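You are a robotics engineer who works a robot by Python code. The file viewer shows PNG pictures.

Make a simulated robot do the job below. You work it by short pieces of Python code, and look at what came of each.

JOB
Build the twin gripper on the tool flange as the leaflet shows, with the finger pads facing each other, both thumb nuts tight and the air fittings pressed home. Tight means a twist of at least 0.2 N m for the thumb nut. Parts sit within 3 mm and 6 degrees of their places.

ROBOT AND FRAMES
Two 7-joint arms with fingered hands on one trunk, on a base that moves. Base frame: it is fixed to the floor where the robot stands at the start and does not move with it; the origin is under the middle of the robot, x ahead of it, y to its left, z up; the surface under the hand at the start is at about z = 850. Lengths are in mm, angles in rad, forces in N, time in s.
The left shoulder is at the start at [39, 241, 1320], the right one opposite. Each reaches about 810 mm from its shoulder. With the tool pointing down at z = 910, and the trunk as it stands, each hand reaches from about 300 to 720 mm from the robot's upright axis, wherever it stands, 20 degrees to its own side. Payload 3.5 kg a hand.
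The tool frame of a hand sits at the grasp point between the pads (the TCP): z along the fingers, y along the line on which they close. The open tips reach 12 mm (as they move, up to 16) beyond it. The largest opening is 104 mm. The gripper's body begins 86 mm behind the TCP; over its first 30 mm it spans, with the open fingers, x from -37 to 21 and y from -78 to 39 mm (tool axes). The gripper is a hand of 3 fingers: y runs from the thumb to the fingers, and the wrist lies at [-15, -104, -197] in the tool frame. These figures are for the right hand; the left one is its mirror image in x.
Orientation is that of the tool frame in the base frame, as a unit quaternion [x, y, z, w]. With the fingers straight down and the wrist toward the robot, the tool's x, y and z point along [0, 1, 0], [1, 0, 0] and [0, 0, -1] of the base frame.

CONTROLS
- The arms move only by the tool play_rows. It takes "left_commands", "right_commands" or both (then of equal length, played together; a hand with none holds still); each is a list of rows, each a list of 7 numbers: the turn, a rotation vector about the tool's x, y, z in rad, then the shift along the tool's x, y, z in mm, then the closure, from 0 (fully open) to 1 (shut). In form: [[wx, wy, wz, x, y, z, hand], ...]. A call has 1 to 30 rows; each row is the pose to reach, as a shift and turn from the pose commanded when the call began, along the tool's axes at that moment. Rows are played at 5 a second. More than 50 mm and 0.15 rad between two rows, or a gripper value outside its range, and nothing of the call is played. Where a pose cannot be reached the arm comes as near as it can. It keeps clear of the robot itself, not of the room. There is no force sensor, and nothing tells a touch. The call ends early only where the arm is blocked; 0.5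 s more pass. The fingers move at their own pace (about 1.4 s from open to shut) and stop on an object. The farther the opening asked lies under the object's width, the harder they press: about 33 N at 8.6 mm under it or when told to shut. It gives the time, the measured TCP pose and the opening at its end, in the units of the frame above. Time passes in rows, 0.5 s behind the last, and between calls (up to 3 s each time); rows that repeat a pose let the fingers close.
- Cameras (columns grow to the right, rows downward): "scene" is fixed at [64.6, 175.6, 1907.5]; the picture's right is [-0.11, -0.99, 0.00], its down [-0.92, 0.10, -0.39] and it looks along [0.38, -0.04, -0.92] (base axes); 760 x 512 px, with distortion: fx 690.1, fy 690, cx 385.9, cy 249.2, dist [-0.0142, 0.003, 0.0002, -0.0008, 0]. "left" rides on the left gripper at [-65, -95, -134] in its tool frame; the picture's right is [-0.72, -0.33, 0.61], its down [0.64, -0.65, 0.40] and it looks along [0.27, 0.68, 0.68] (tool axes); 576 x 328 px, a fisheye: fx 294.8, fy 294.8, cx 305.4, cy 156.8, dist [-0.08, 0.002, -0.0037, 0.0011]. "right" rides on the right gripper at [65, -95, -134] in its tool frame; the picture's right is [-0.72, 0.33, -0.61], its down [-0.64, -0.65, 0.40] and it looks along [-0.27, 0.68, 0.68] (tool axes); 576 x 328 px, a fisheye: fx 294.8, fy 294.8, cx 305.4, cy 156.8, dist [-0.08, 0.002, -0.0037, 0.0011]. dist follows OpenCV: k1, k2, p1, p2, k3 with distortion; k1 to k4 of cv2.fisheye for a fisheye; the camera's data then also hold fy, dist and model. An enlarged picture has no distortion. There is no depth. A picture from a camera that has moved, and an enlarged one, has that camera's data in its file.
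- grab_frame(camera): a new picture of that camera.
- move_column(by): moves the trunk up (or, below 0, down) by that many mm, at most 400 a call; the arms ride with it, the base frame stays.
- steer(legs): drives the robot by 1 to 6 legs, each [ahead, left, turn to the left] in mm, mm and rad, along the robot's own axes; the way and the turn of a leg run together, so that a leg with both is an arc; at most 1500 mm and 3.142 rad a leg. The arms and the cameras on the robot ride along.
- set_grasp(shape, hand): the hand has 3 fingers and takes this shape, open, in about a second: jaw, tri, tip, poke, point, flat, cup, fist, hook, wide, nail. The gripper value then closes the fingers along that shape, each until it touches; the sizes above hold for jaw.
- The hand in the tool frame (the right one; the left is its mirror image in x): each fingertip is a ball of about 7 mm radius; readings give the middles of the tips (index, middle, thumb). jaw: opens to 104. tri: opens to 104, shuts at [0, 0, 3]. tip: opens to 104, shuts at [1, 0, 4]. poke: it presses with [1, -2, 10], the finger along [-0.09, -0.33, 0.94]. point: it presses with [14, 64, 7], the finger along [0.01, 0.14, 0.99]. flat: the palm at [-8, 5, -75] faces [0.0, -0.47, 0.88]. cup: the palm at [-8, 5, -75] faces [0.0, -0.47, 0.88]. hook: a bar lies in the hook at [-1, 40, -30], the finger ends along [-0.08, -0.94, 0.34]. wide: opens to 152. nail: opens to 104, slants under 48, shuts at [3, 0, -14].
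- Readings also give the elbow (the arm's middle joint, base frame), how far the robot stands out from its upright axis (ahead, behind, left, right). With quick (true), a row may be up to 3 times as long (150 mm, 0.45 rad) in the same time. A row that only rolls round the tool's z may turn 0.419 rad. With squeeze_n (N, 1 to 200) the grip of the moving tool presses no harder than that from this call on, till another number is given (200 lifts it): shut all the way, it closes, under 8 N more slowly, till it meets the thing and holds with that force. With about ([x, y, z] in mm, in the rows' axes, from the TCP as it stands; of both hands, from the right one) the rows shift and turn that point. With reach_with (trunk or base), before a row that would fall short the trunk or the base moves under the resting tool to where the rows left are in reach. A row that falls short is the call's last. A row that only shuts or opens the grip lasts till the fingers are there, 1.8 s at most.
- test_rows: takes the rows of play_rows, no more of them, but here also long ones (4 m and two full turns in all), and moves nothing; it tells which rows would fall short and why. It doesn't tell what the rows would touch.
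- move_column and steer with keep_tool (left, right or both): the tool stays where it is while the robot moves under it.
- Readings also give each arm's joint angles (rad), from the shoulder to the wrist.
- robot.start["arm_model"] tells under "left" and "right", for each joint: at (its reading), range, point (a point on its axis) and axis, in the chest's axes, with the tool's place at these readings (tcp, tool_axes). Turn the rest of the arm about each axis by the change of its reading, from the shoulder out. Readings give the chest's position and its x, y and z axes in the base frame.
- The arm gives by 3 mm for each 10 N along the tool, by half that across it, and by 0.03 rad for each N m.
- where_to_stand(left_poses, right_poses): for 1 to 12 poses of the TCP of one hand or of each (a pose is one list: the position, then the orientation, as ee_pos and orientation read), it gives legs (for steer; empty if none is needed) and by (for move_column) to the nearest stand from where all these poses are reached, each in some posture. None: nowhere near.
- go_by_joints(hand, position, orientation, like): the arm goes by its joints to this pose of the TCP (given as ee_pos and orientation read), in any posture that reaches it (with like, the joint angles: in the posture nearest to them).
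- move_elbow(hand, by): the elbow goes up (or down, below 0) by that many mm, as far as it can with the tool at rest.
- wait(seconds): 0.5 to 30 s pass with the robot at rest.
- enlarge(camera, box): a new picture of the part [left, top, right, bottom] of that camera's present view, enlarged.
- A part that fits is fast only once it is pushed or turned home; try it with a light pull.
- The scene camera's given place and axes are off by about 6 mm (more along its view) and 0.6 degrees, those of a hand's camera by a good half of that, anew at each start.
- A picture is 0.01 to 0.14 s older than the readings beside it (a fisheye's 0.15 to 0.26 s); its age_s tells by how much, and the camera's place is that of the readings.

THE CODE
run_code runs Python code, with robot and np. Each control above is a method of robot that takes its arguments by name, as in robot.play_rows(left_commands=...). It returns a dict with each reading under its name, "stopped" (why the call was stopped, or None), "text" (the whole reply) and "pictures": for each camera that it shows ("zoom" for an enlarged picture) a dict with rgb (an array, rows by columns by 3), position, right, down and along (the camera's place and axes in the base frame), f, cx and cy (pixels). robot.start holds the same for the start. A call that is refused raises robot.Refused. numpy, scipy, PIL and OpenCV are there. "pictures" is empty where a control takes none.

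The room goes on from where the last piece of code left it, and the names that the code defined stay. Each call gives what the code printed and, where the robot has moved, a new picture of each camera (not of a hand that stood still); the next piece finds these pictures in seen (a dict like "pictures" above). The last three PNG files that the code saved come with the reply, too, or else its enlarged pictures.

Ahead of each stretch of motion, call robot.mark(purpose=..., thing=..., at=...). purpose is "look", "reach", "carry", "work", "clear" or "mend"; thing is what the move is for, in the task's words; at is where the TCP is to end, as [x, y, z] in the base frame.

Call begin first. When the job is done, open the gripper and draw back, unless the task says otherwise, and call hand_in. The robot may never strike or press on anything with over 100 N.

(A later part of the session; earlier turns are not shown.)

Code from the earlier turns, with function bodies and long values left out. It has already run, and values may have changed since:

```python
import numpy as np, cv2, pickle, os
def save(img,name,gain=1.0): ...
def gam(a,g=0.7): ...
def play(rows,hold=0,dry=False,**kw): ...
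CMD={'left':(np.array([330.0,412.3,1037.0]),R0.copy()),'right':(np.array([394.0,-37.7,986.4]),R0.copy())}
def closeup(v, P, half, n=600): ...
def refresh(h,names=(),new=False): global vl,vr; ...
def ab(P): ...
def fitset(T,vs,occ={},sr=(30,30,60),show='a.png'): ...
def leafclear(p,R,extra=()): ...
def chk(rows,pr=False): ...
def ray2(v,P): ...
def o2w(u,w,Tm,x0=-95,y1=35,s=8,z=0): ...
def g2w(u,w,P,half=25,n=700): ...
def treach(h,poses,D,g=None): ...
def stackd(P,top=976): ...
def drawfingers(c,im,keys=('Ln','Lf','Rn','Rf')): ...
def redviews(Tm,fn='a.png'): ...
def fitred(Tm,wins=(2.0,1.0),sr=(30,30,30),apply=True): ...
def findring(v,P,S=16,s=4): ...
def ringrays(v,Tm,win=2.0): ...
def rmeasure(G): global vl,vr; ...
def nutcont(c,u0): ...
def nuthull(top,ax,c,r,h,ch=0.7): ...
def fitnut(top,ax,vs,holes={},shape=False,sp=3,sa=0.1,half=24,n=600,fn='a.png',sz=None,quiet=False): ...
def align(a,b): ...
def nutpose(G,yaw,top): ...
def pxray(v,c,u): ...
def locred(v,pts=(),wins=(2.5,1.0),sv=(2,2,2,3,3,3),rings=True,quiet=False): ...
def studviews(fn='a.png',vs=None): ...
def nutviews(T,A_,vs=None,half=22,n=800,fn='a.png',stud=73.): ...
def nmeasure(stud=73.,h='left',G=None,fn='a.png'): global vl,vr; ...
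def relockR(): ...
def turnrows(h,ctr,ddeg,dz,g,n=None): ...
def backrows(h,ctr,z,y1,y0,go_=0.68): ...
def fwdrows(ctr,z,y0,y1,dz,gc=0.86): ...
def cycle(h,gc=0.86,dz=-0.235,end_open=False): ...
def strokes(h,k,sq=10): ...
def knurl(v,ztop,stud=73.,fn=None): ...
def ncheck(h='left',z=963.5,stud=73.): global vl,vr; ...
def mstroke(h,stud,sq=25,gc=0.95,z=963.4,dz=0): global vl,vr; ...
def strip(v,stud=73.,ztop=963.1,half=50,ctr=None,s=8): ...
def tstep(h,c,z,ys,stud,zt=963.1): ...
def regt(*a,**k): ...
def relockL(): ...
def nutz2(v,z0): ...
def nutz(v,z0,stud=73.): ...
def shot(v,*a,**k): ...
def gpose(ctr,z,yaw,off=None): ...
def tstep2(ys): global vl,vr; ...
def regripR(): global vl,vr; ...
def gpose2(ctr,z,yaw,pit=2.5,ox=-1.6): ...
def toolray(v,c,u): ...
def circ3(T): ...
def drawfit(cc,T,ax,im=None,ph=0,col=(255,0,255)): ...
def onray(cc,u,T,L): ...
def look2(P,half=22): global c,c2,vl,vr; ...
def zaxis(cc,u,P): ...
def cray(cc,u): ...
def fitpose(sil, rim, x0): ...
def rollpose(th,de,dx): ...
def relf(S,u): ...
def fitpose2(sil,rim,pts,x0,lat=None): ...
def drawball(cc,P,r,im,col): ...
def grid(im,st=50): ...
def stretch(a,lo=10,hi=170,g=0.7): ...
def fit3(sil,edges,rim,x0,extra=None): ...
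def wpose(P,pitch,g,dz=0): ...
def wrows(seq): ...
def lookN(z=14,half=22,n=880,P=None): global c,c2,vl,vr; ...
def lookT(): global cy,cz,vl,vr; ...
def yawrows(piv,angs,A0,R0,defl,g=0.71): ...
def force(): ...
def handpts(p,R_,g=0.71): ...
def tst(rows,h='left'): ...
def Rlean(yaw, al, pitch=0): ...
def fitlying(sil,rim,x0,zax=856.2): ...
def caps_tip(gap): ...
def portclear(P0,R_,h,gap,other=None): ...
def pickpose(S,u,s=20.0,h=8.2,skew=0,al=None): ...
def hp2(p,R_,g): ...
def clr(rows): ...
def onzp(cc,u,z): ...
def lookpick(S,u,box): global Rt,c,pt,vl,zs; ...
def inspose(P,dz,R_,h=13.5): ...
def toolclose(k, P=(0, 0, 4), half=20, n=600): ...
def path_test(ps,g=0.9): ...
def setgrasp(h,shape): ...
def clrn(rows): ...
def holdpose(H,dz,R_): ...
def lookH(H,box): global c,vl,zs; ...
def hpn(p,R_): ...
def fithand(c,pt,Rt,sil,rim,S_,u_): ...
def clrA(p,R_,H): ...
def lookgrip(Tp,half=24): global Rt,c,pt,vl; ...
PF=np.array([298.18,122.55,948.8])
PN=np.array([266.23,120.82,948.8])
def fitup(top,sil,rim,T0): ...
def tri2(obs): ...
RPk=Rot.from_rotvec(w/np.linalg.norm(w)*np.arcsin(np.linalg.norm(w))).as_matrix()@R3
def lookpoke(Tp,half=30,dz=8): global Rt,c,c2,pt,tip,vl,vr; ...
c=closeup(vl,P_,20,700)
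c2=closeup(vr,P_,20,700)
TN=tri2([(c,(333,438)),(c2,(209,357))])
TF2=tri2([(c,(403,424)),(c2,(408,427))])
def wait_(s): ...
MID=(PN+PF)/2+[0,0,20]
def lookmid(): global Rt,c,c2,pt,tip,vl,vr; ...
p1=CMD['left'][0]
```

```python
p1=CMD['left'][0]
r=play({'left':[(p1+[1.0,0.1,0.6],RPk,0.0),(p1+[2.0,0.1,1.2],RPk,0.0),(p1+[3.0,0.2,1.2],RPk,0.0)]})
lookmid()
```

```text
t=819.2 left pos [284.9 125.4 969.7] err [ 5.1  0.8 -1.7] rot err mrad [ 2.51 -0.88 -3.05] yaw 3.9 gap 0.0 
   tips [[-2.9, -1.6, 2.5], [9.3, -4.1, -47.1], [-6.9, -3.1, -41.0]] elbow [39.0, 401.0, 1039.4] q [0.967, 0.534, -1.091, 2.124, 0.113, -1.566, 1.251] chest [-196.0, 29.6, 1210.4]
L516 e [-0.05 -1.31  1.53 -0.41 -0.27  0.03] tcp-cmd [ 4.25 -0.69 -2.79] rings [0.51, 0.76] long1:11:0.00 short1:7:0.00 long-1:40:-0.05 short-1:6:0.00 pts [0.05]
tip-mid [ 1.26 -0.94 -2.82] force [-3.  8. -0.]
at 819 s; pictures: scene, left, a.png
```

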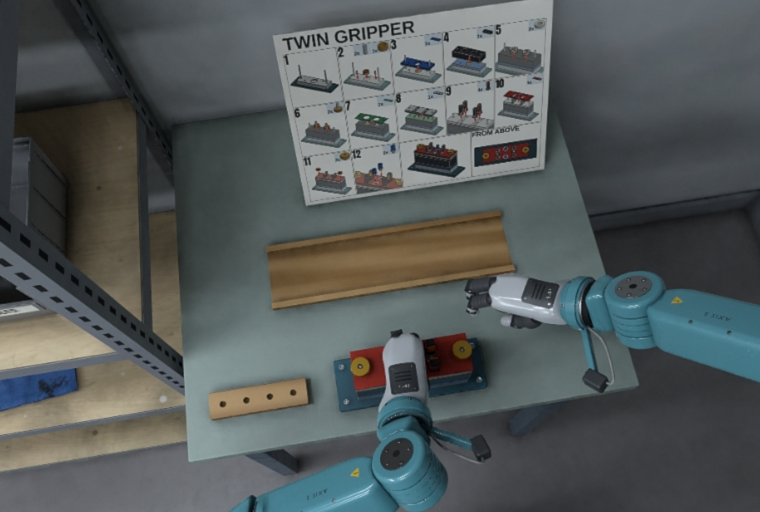

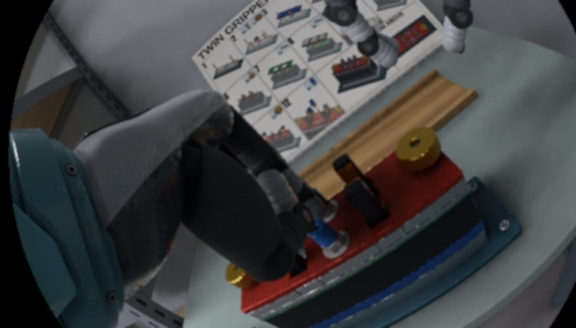

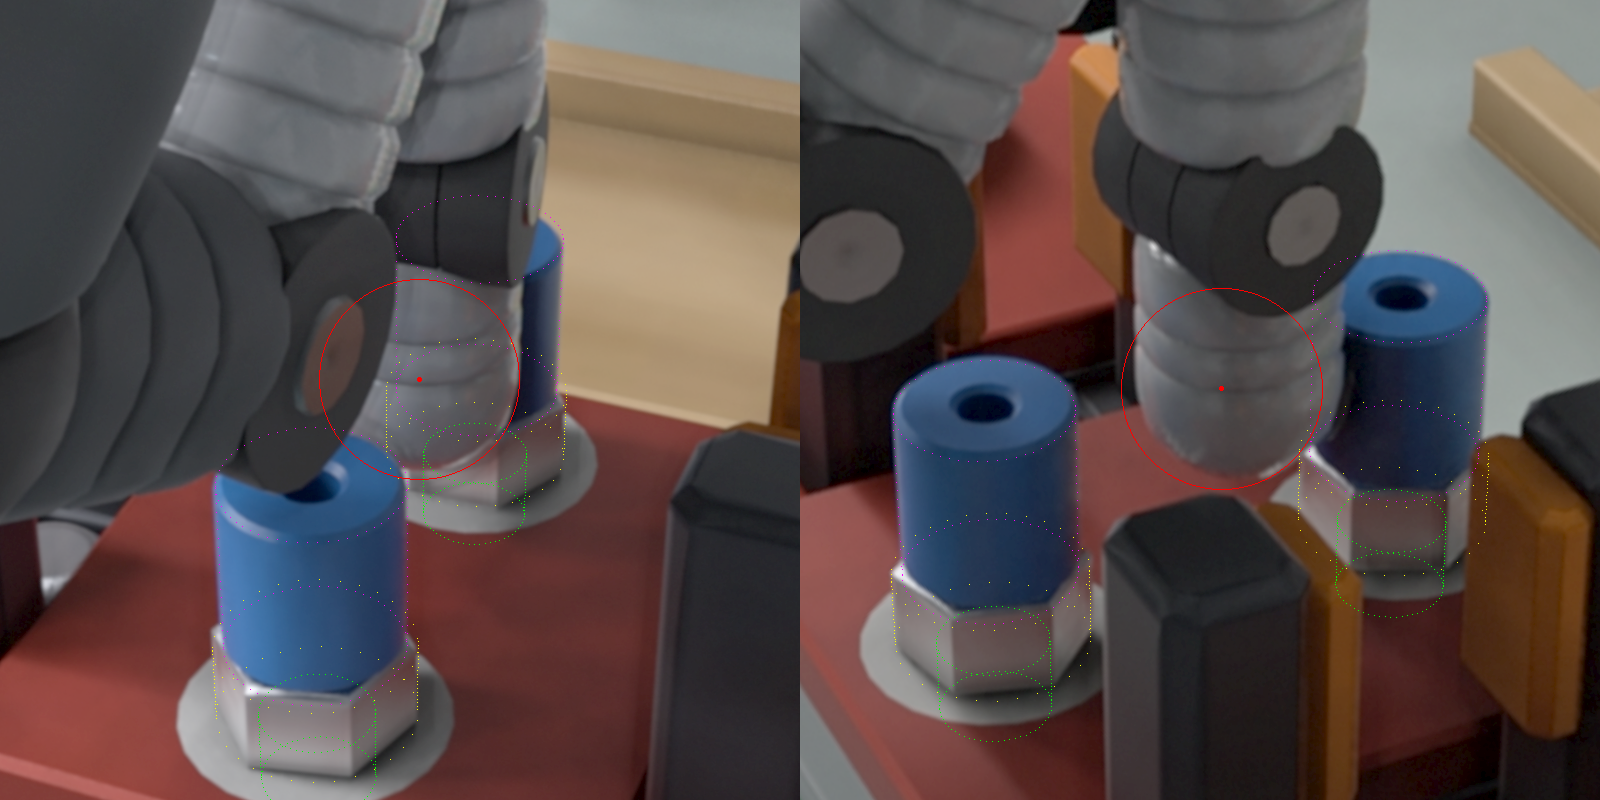

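```python
print(tri2([(c,(418,370)),(c2,(438,372))])-TF2)
p1=CMD['left'][0]
r=play({'left':[(p1+[1.2,0.1,0],RPk,0.0)]})
lookmid()
```

```text
[-12.95  -0.77  -3.06]
t=820.0 left pos [286.7 124.9 968.1] err [ 5.7  0.2 -3.3] rot err mrad [ 3.87  0.55 -2.87] yaw 3.9 gap 0.0 
   tips [[-3.2, -1.8, 2.2], [9.3, -4.1, -47.1], [-5.8, -3.2, -40.6]] elbow [39.0, 401.0, 1039.4] q [0.969, 0.532, -1.089, 2.119, 0.115, -1.564, 1.25] chest [-196.3, 29.6, 1210.4]
L518 e [ 0.32  0.05 -0.14 -1.56  0.43  1.2 ] tcp-cmd [ 4.68 -0.98 -2.81] rings [0.49, 0.72] long1:11:0.05 short1:7:0.00 long-1:40:-0.05 short-1:6:0.00 pts [0.08]
tip-mid [ 2.62 -1.41 -2.6 ] force [-1.  4. -5.]
at 820 s; pictures: scene, a.png
```

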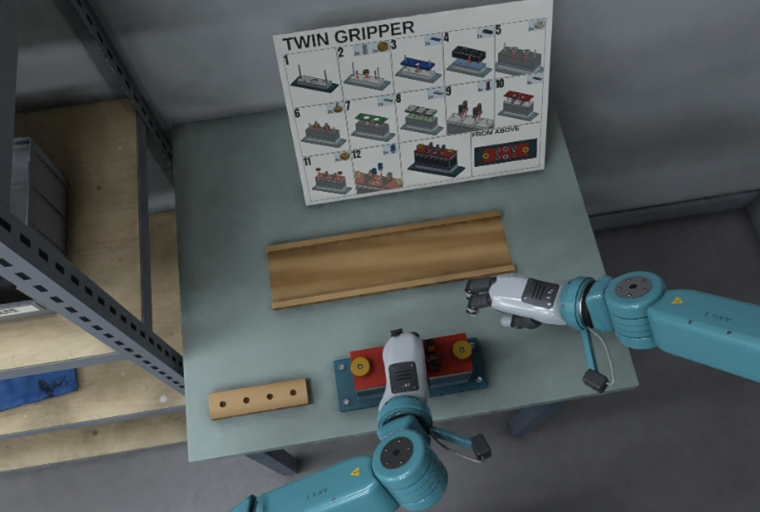

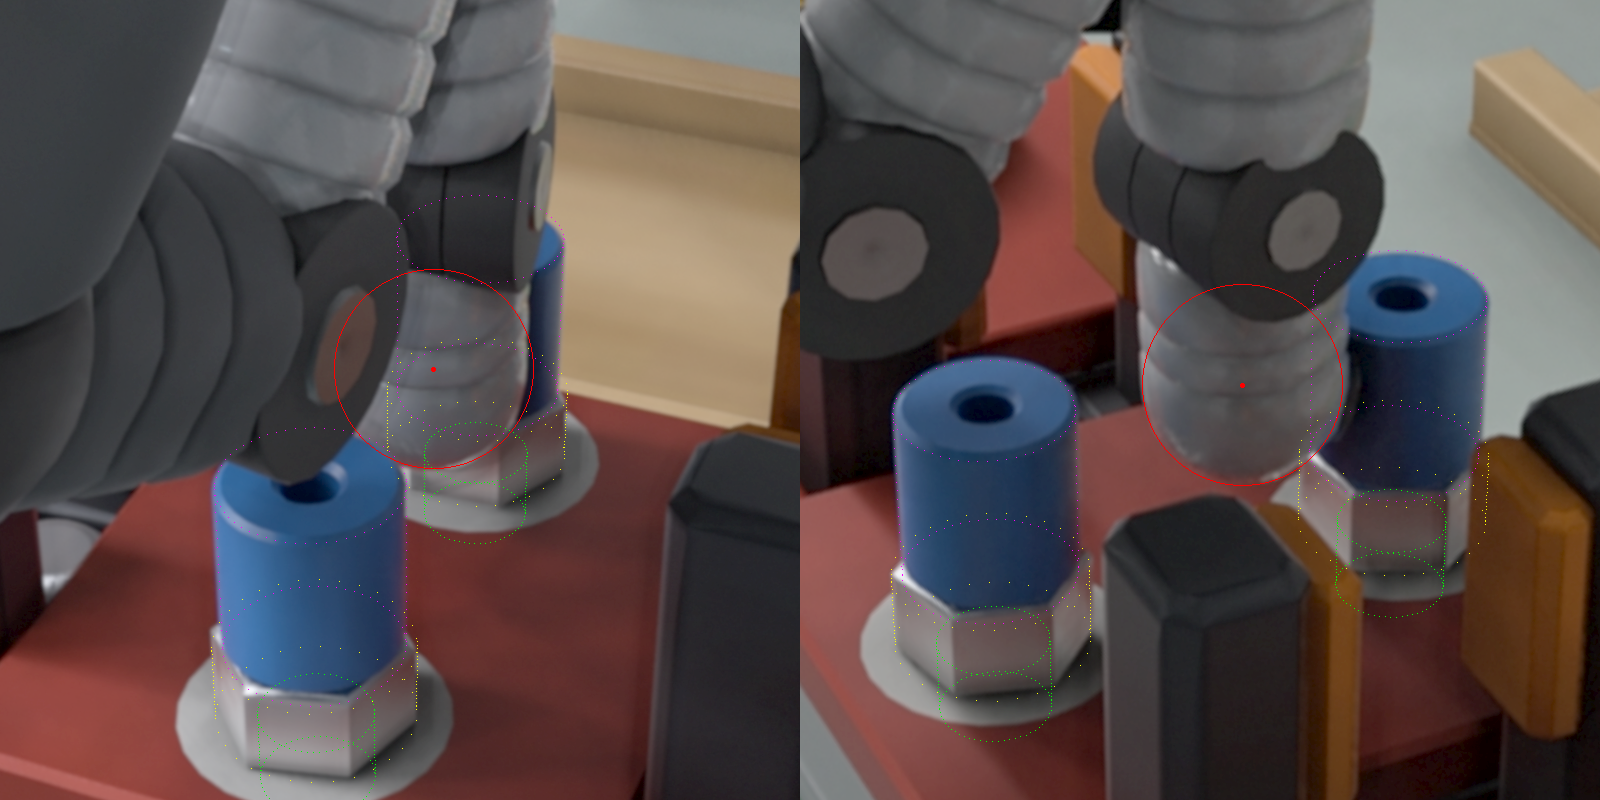

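```python
p1=CMD['left'][0]
pLend=np.array([250.,215.,1060.]); pRend=np.array([300.,-70.,1050.])
robot.mark(purpose='clear',thing='the finished twin gripper',at=list(pLend+[5,0,-2]))
L0=[(p1+[-2.8,-0.2,0.3],RPk,0.0),(p1+[-5.3,-0.3,1.0],RPk,0.0),(p1+[-5.8,-0.3,6],RPk,0.0),(p1+[-5.8,-0.3,15],RPk,0.0),(p1+[-6,0,28],RPk,0.0)]
pa=p1+[-6,0,28]
ks=[0.12,0.28,0.46,0.64,0.8,0.92,0.98,1.0]
L1=[(np.r_[pa[:2]+(pLend[:2]-pa[:2])*k**1.4,pa[2]+(pLend[2]-pa[2])*(1-(1-k)**1.8)],RPk,0.0) for k in ks]
L_=L0+L1
pr,Rr_=CMD['right']; n_rows=len(L_)
kr=[0.5-0.5*np.cos(np.pi*(i+1)/n_rows) for i in range(n_rows)]
Rrows=[(pr+(pRend-pr)*k,Rr_,max(0.0,0.7*(1-1.15*k))) for k in kr]
print([tuple(int(x) for x in np.round(p)) for p,_,_ in L_], chk(L_))
tl=tst(L_); trr=tst(Rrows,'right'); print(tl[:40],trr[:40])
if tl.startswith('every row') and trr.startswith('every row'):
    r=play({'left':L_,'right':Rrows})
    setgrasp('left','jaw')
```

```text
[(278, 124, 972), (276, 124, 972), (275, 124, 977), (275, 124, 986), (275, 125, 999), (274, 129, 1012), (271, 140, 1026), (267, 155, 1040), (262, 173, 1050), (257, 191, 1057), (253, 205, 1059), (251, 212, 1060), (250, 215, 1060)] (13, np.float64(263.0), np.float64(326.0), np.float64(220.0), np.float64(326.0))
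every row is in reach
left fingertips at every row is in reach
right fingertips a
t=822.9 left pos [ 254.8  214.1 1058.1] err [ 4.8 -0.9 -1.9] rot err mrad [ 2.58 -3.66 -2.94] yaw 3.9 gap 0.0 
   tips [[-1.8, 1.4, 3.2], [9.3, -4.1, -47.1], [-6.3, -3.1, -41.2]] elbow [7.6, 474.9, 1083.5] q [1.014, 0.815, -0.803, 2.388, 0.459, -1.649, 1.152] chest [-196.0, 29.6, 1210.2]
t=822.9 right pos [ 304.6  -69.7 1050. ] err [4.6 0.3 0. ] rot err mrad [-2.24  0.26 -0.71] yaw 60.0 gap 104.1 
   tips [[8.4, 58.7, 3.3], [-8.5, 58.6, 4.1], [1.0, -60.4, 2.1]] elbow [44.9, -345.8, 1361.0] q [2.381, 0.517, -2.574, 1.74, 0.283, 0.267, 1.689] chest [-196.0, 29.6, 1210.2]
None [[-5.6, 56.9, 3.2], [11.0, 51.8, 3.9], [-1.0, -56.0, 2.4]] 93.4
at 824 s; pictures: scene, right, left
```

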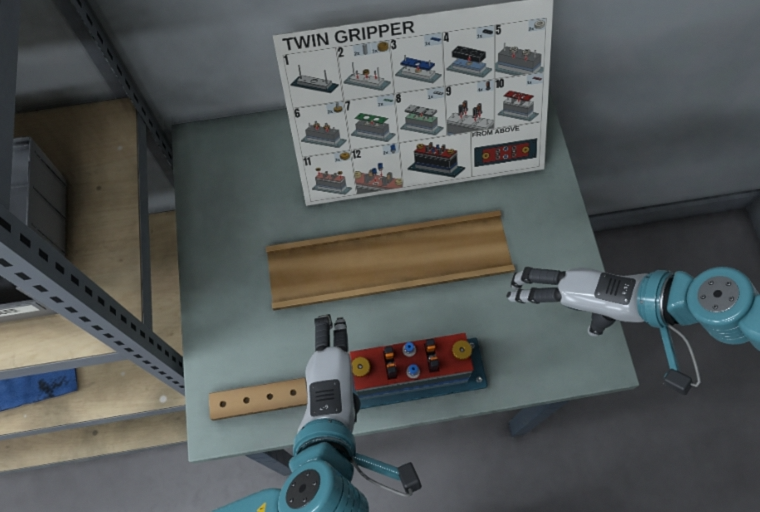

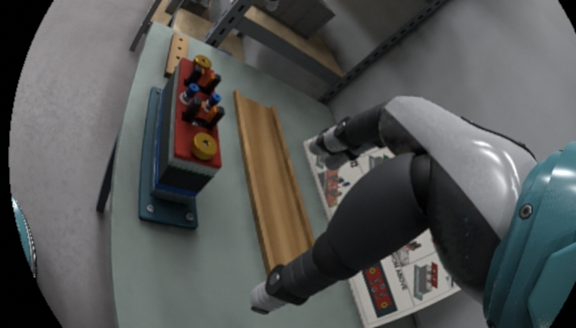

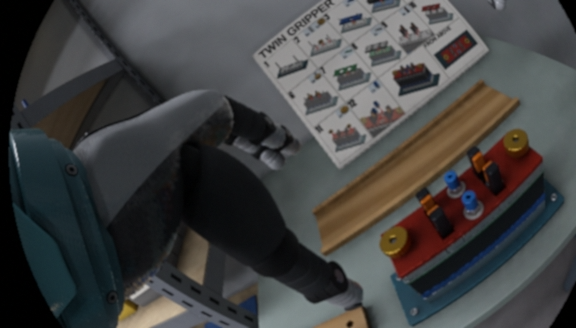

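```python
vl=refresh('left',new=True); vr=refresh('right',new=True)
locred(vl,wins=(4,2,1.0)); locred(vr,wins=(4,2,1.0))
c=closeup(vl,MID+[0,0,-6],30,800); c2=closeup(vr,MID+[0,0,-6],30,800); ims=[]
for cc in (c,c2):
    im=drawfit(cc,PN+[0,0,20],[0,0,-1]); im=drawfit(cc,PF+[0,0,20],[0,0,-1],im=im); ims.append(np.array(im))
save(np.hstack(ims),'a.png')
w1=closeup(vl,np.array([282.4,121.8,925]),120,800); w2=closeup(vr,np.array([282.4,121.8,925]),110,800)
save(np.hstack([gam(w1['rgb'],0.6),gam(w2['rgb'],0.6)]),'b.png')
z1=robot.enlarge(camera='scene',box=[335,315,495,423])['pictures']['zoom']; z2=robot.enlarge(camera='scene',box=[400,95,560,203])['pictures']['zoom']
save(np.hstack([gam(z1['rgb']),gam(z2['rgb'])]),'z.png')
```

```text
L519 e [-0.89 -0.79  0.27 -1.28 -0.57  0.18] tcp-cmd [ 4.07 -0.71 -1.55] rings [0.61, 0.74] long1:31:-0.10 short1:6:0.05 long-1:40:-0.05 short-1:8:0.00 pts [0.04, 0.03]
R520 e [-0.55 -1.48  0.39  0.04 -0.39  1.1 ] tcp-cmd [3.91 0.02 1.49] rings [0.26, 0.49] long1:24:-0.02 short1:16:0.00 long-1:40:0.25 short-1:12:0.05 pts []
at 840 s; pictures: a.png, b.png, z.png
```

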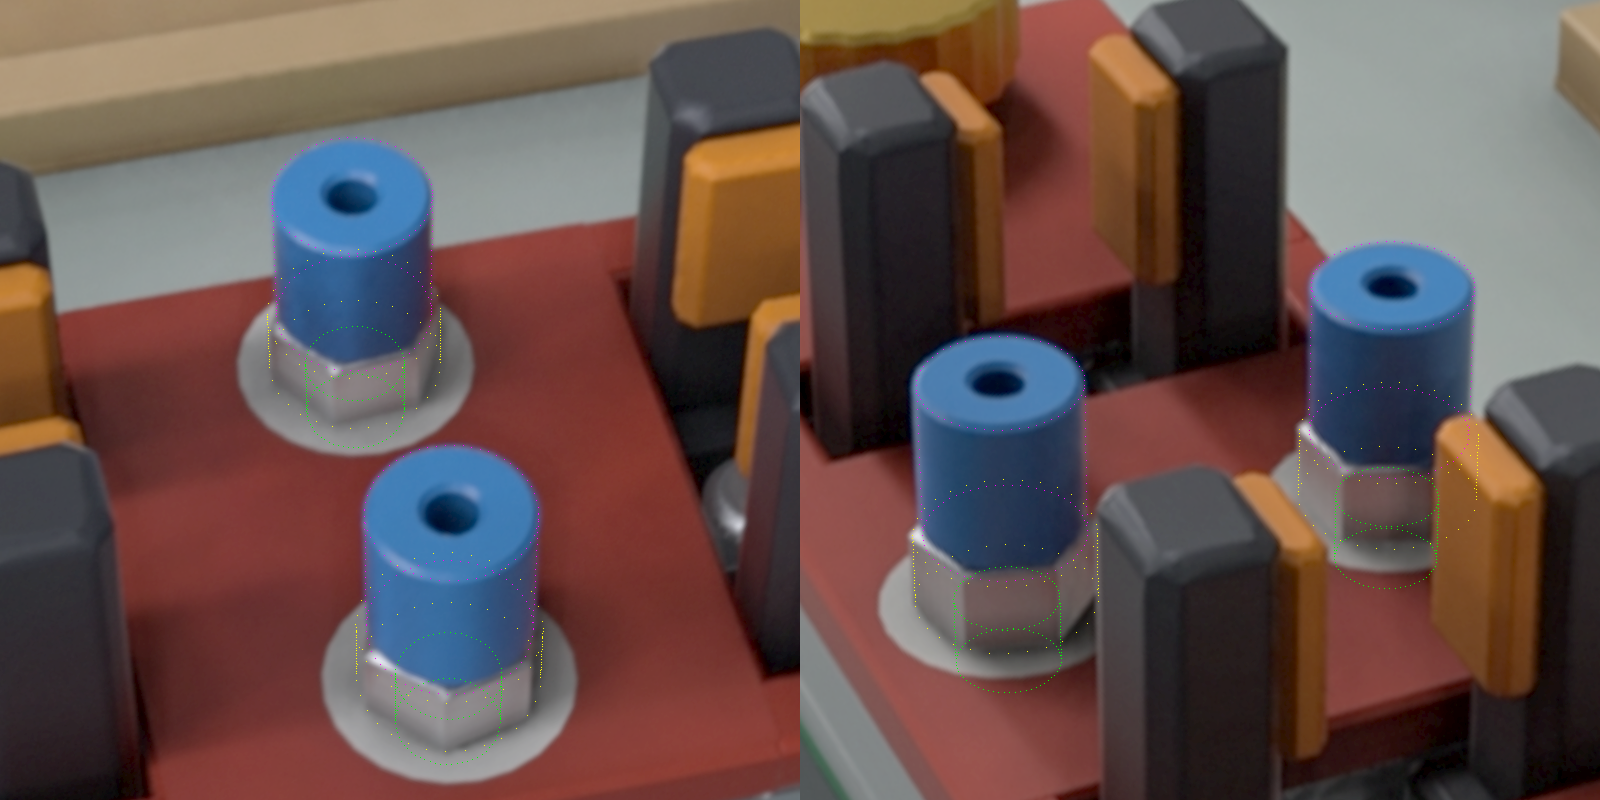

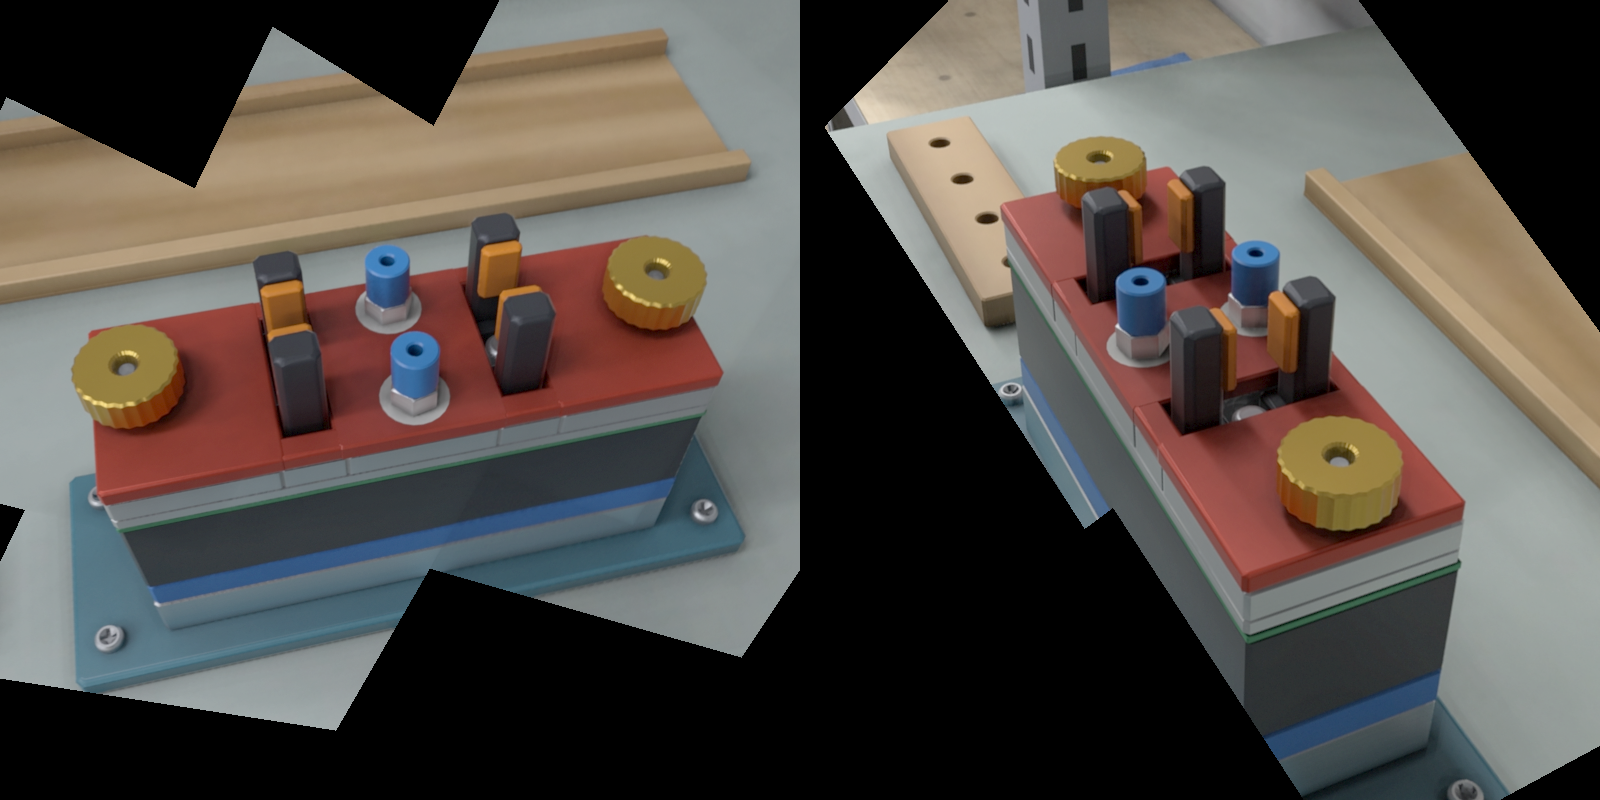

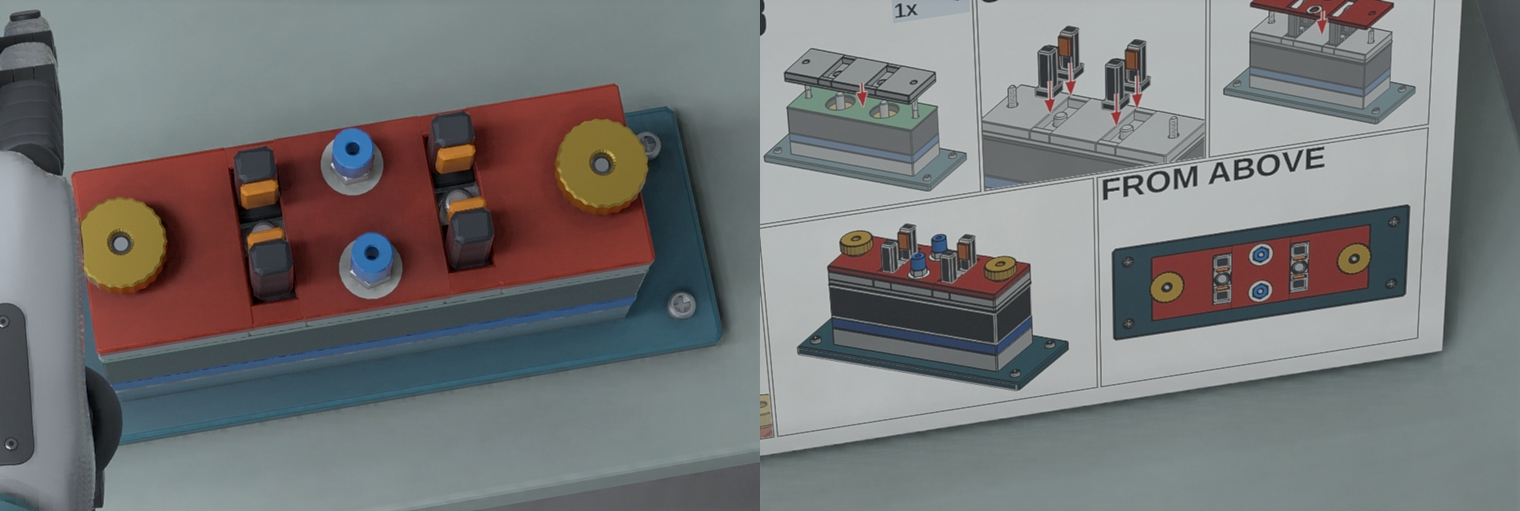

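Request:
hand_in()

```text
Handed in.
```

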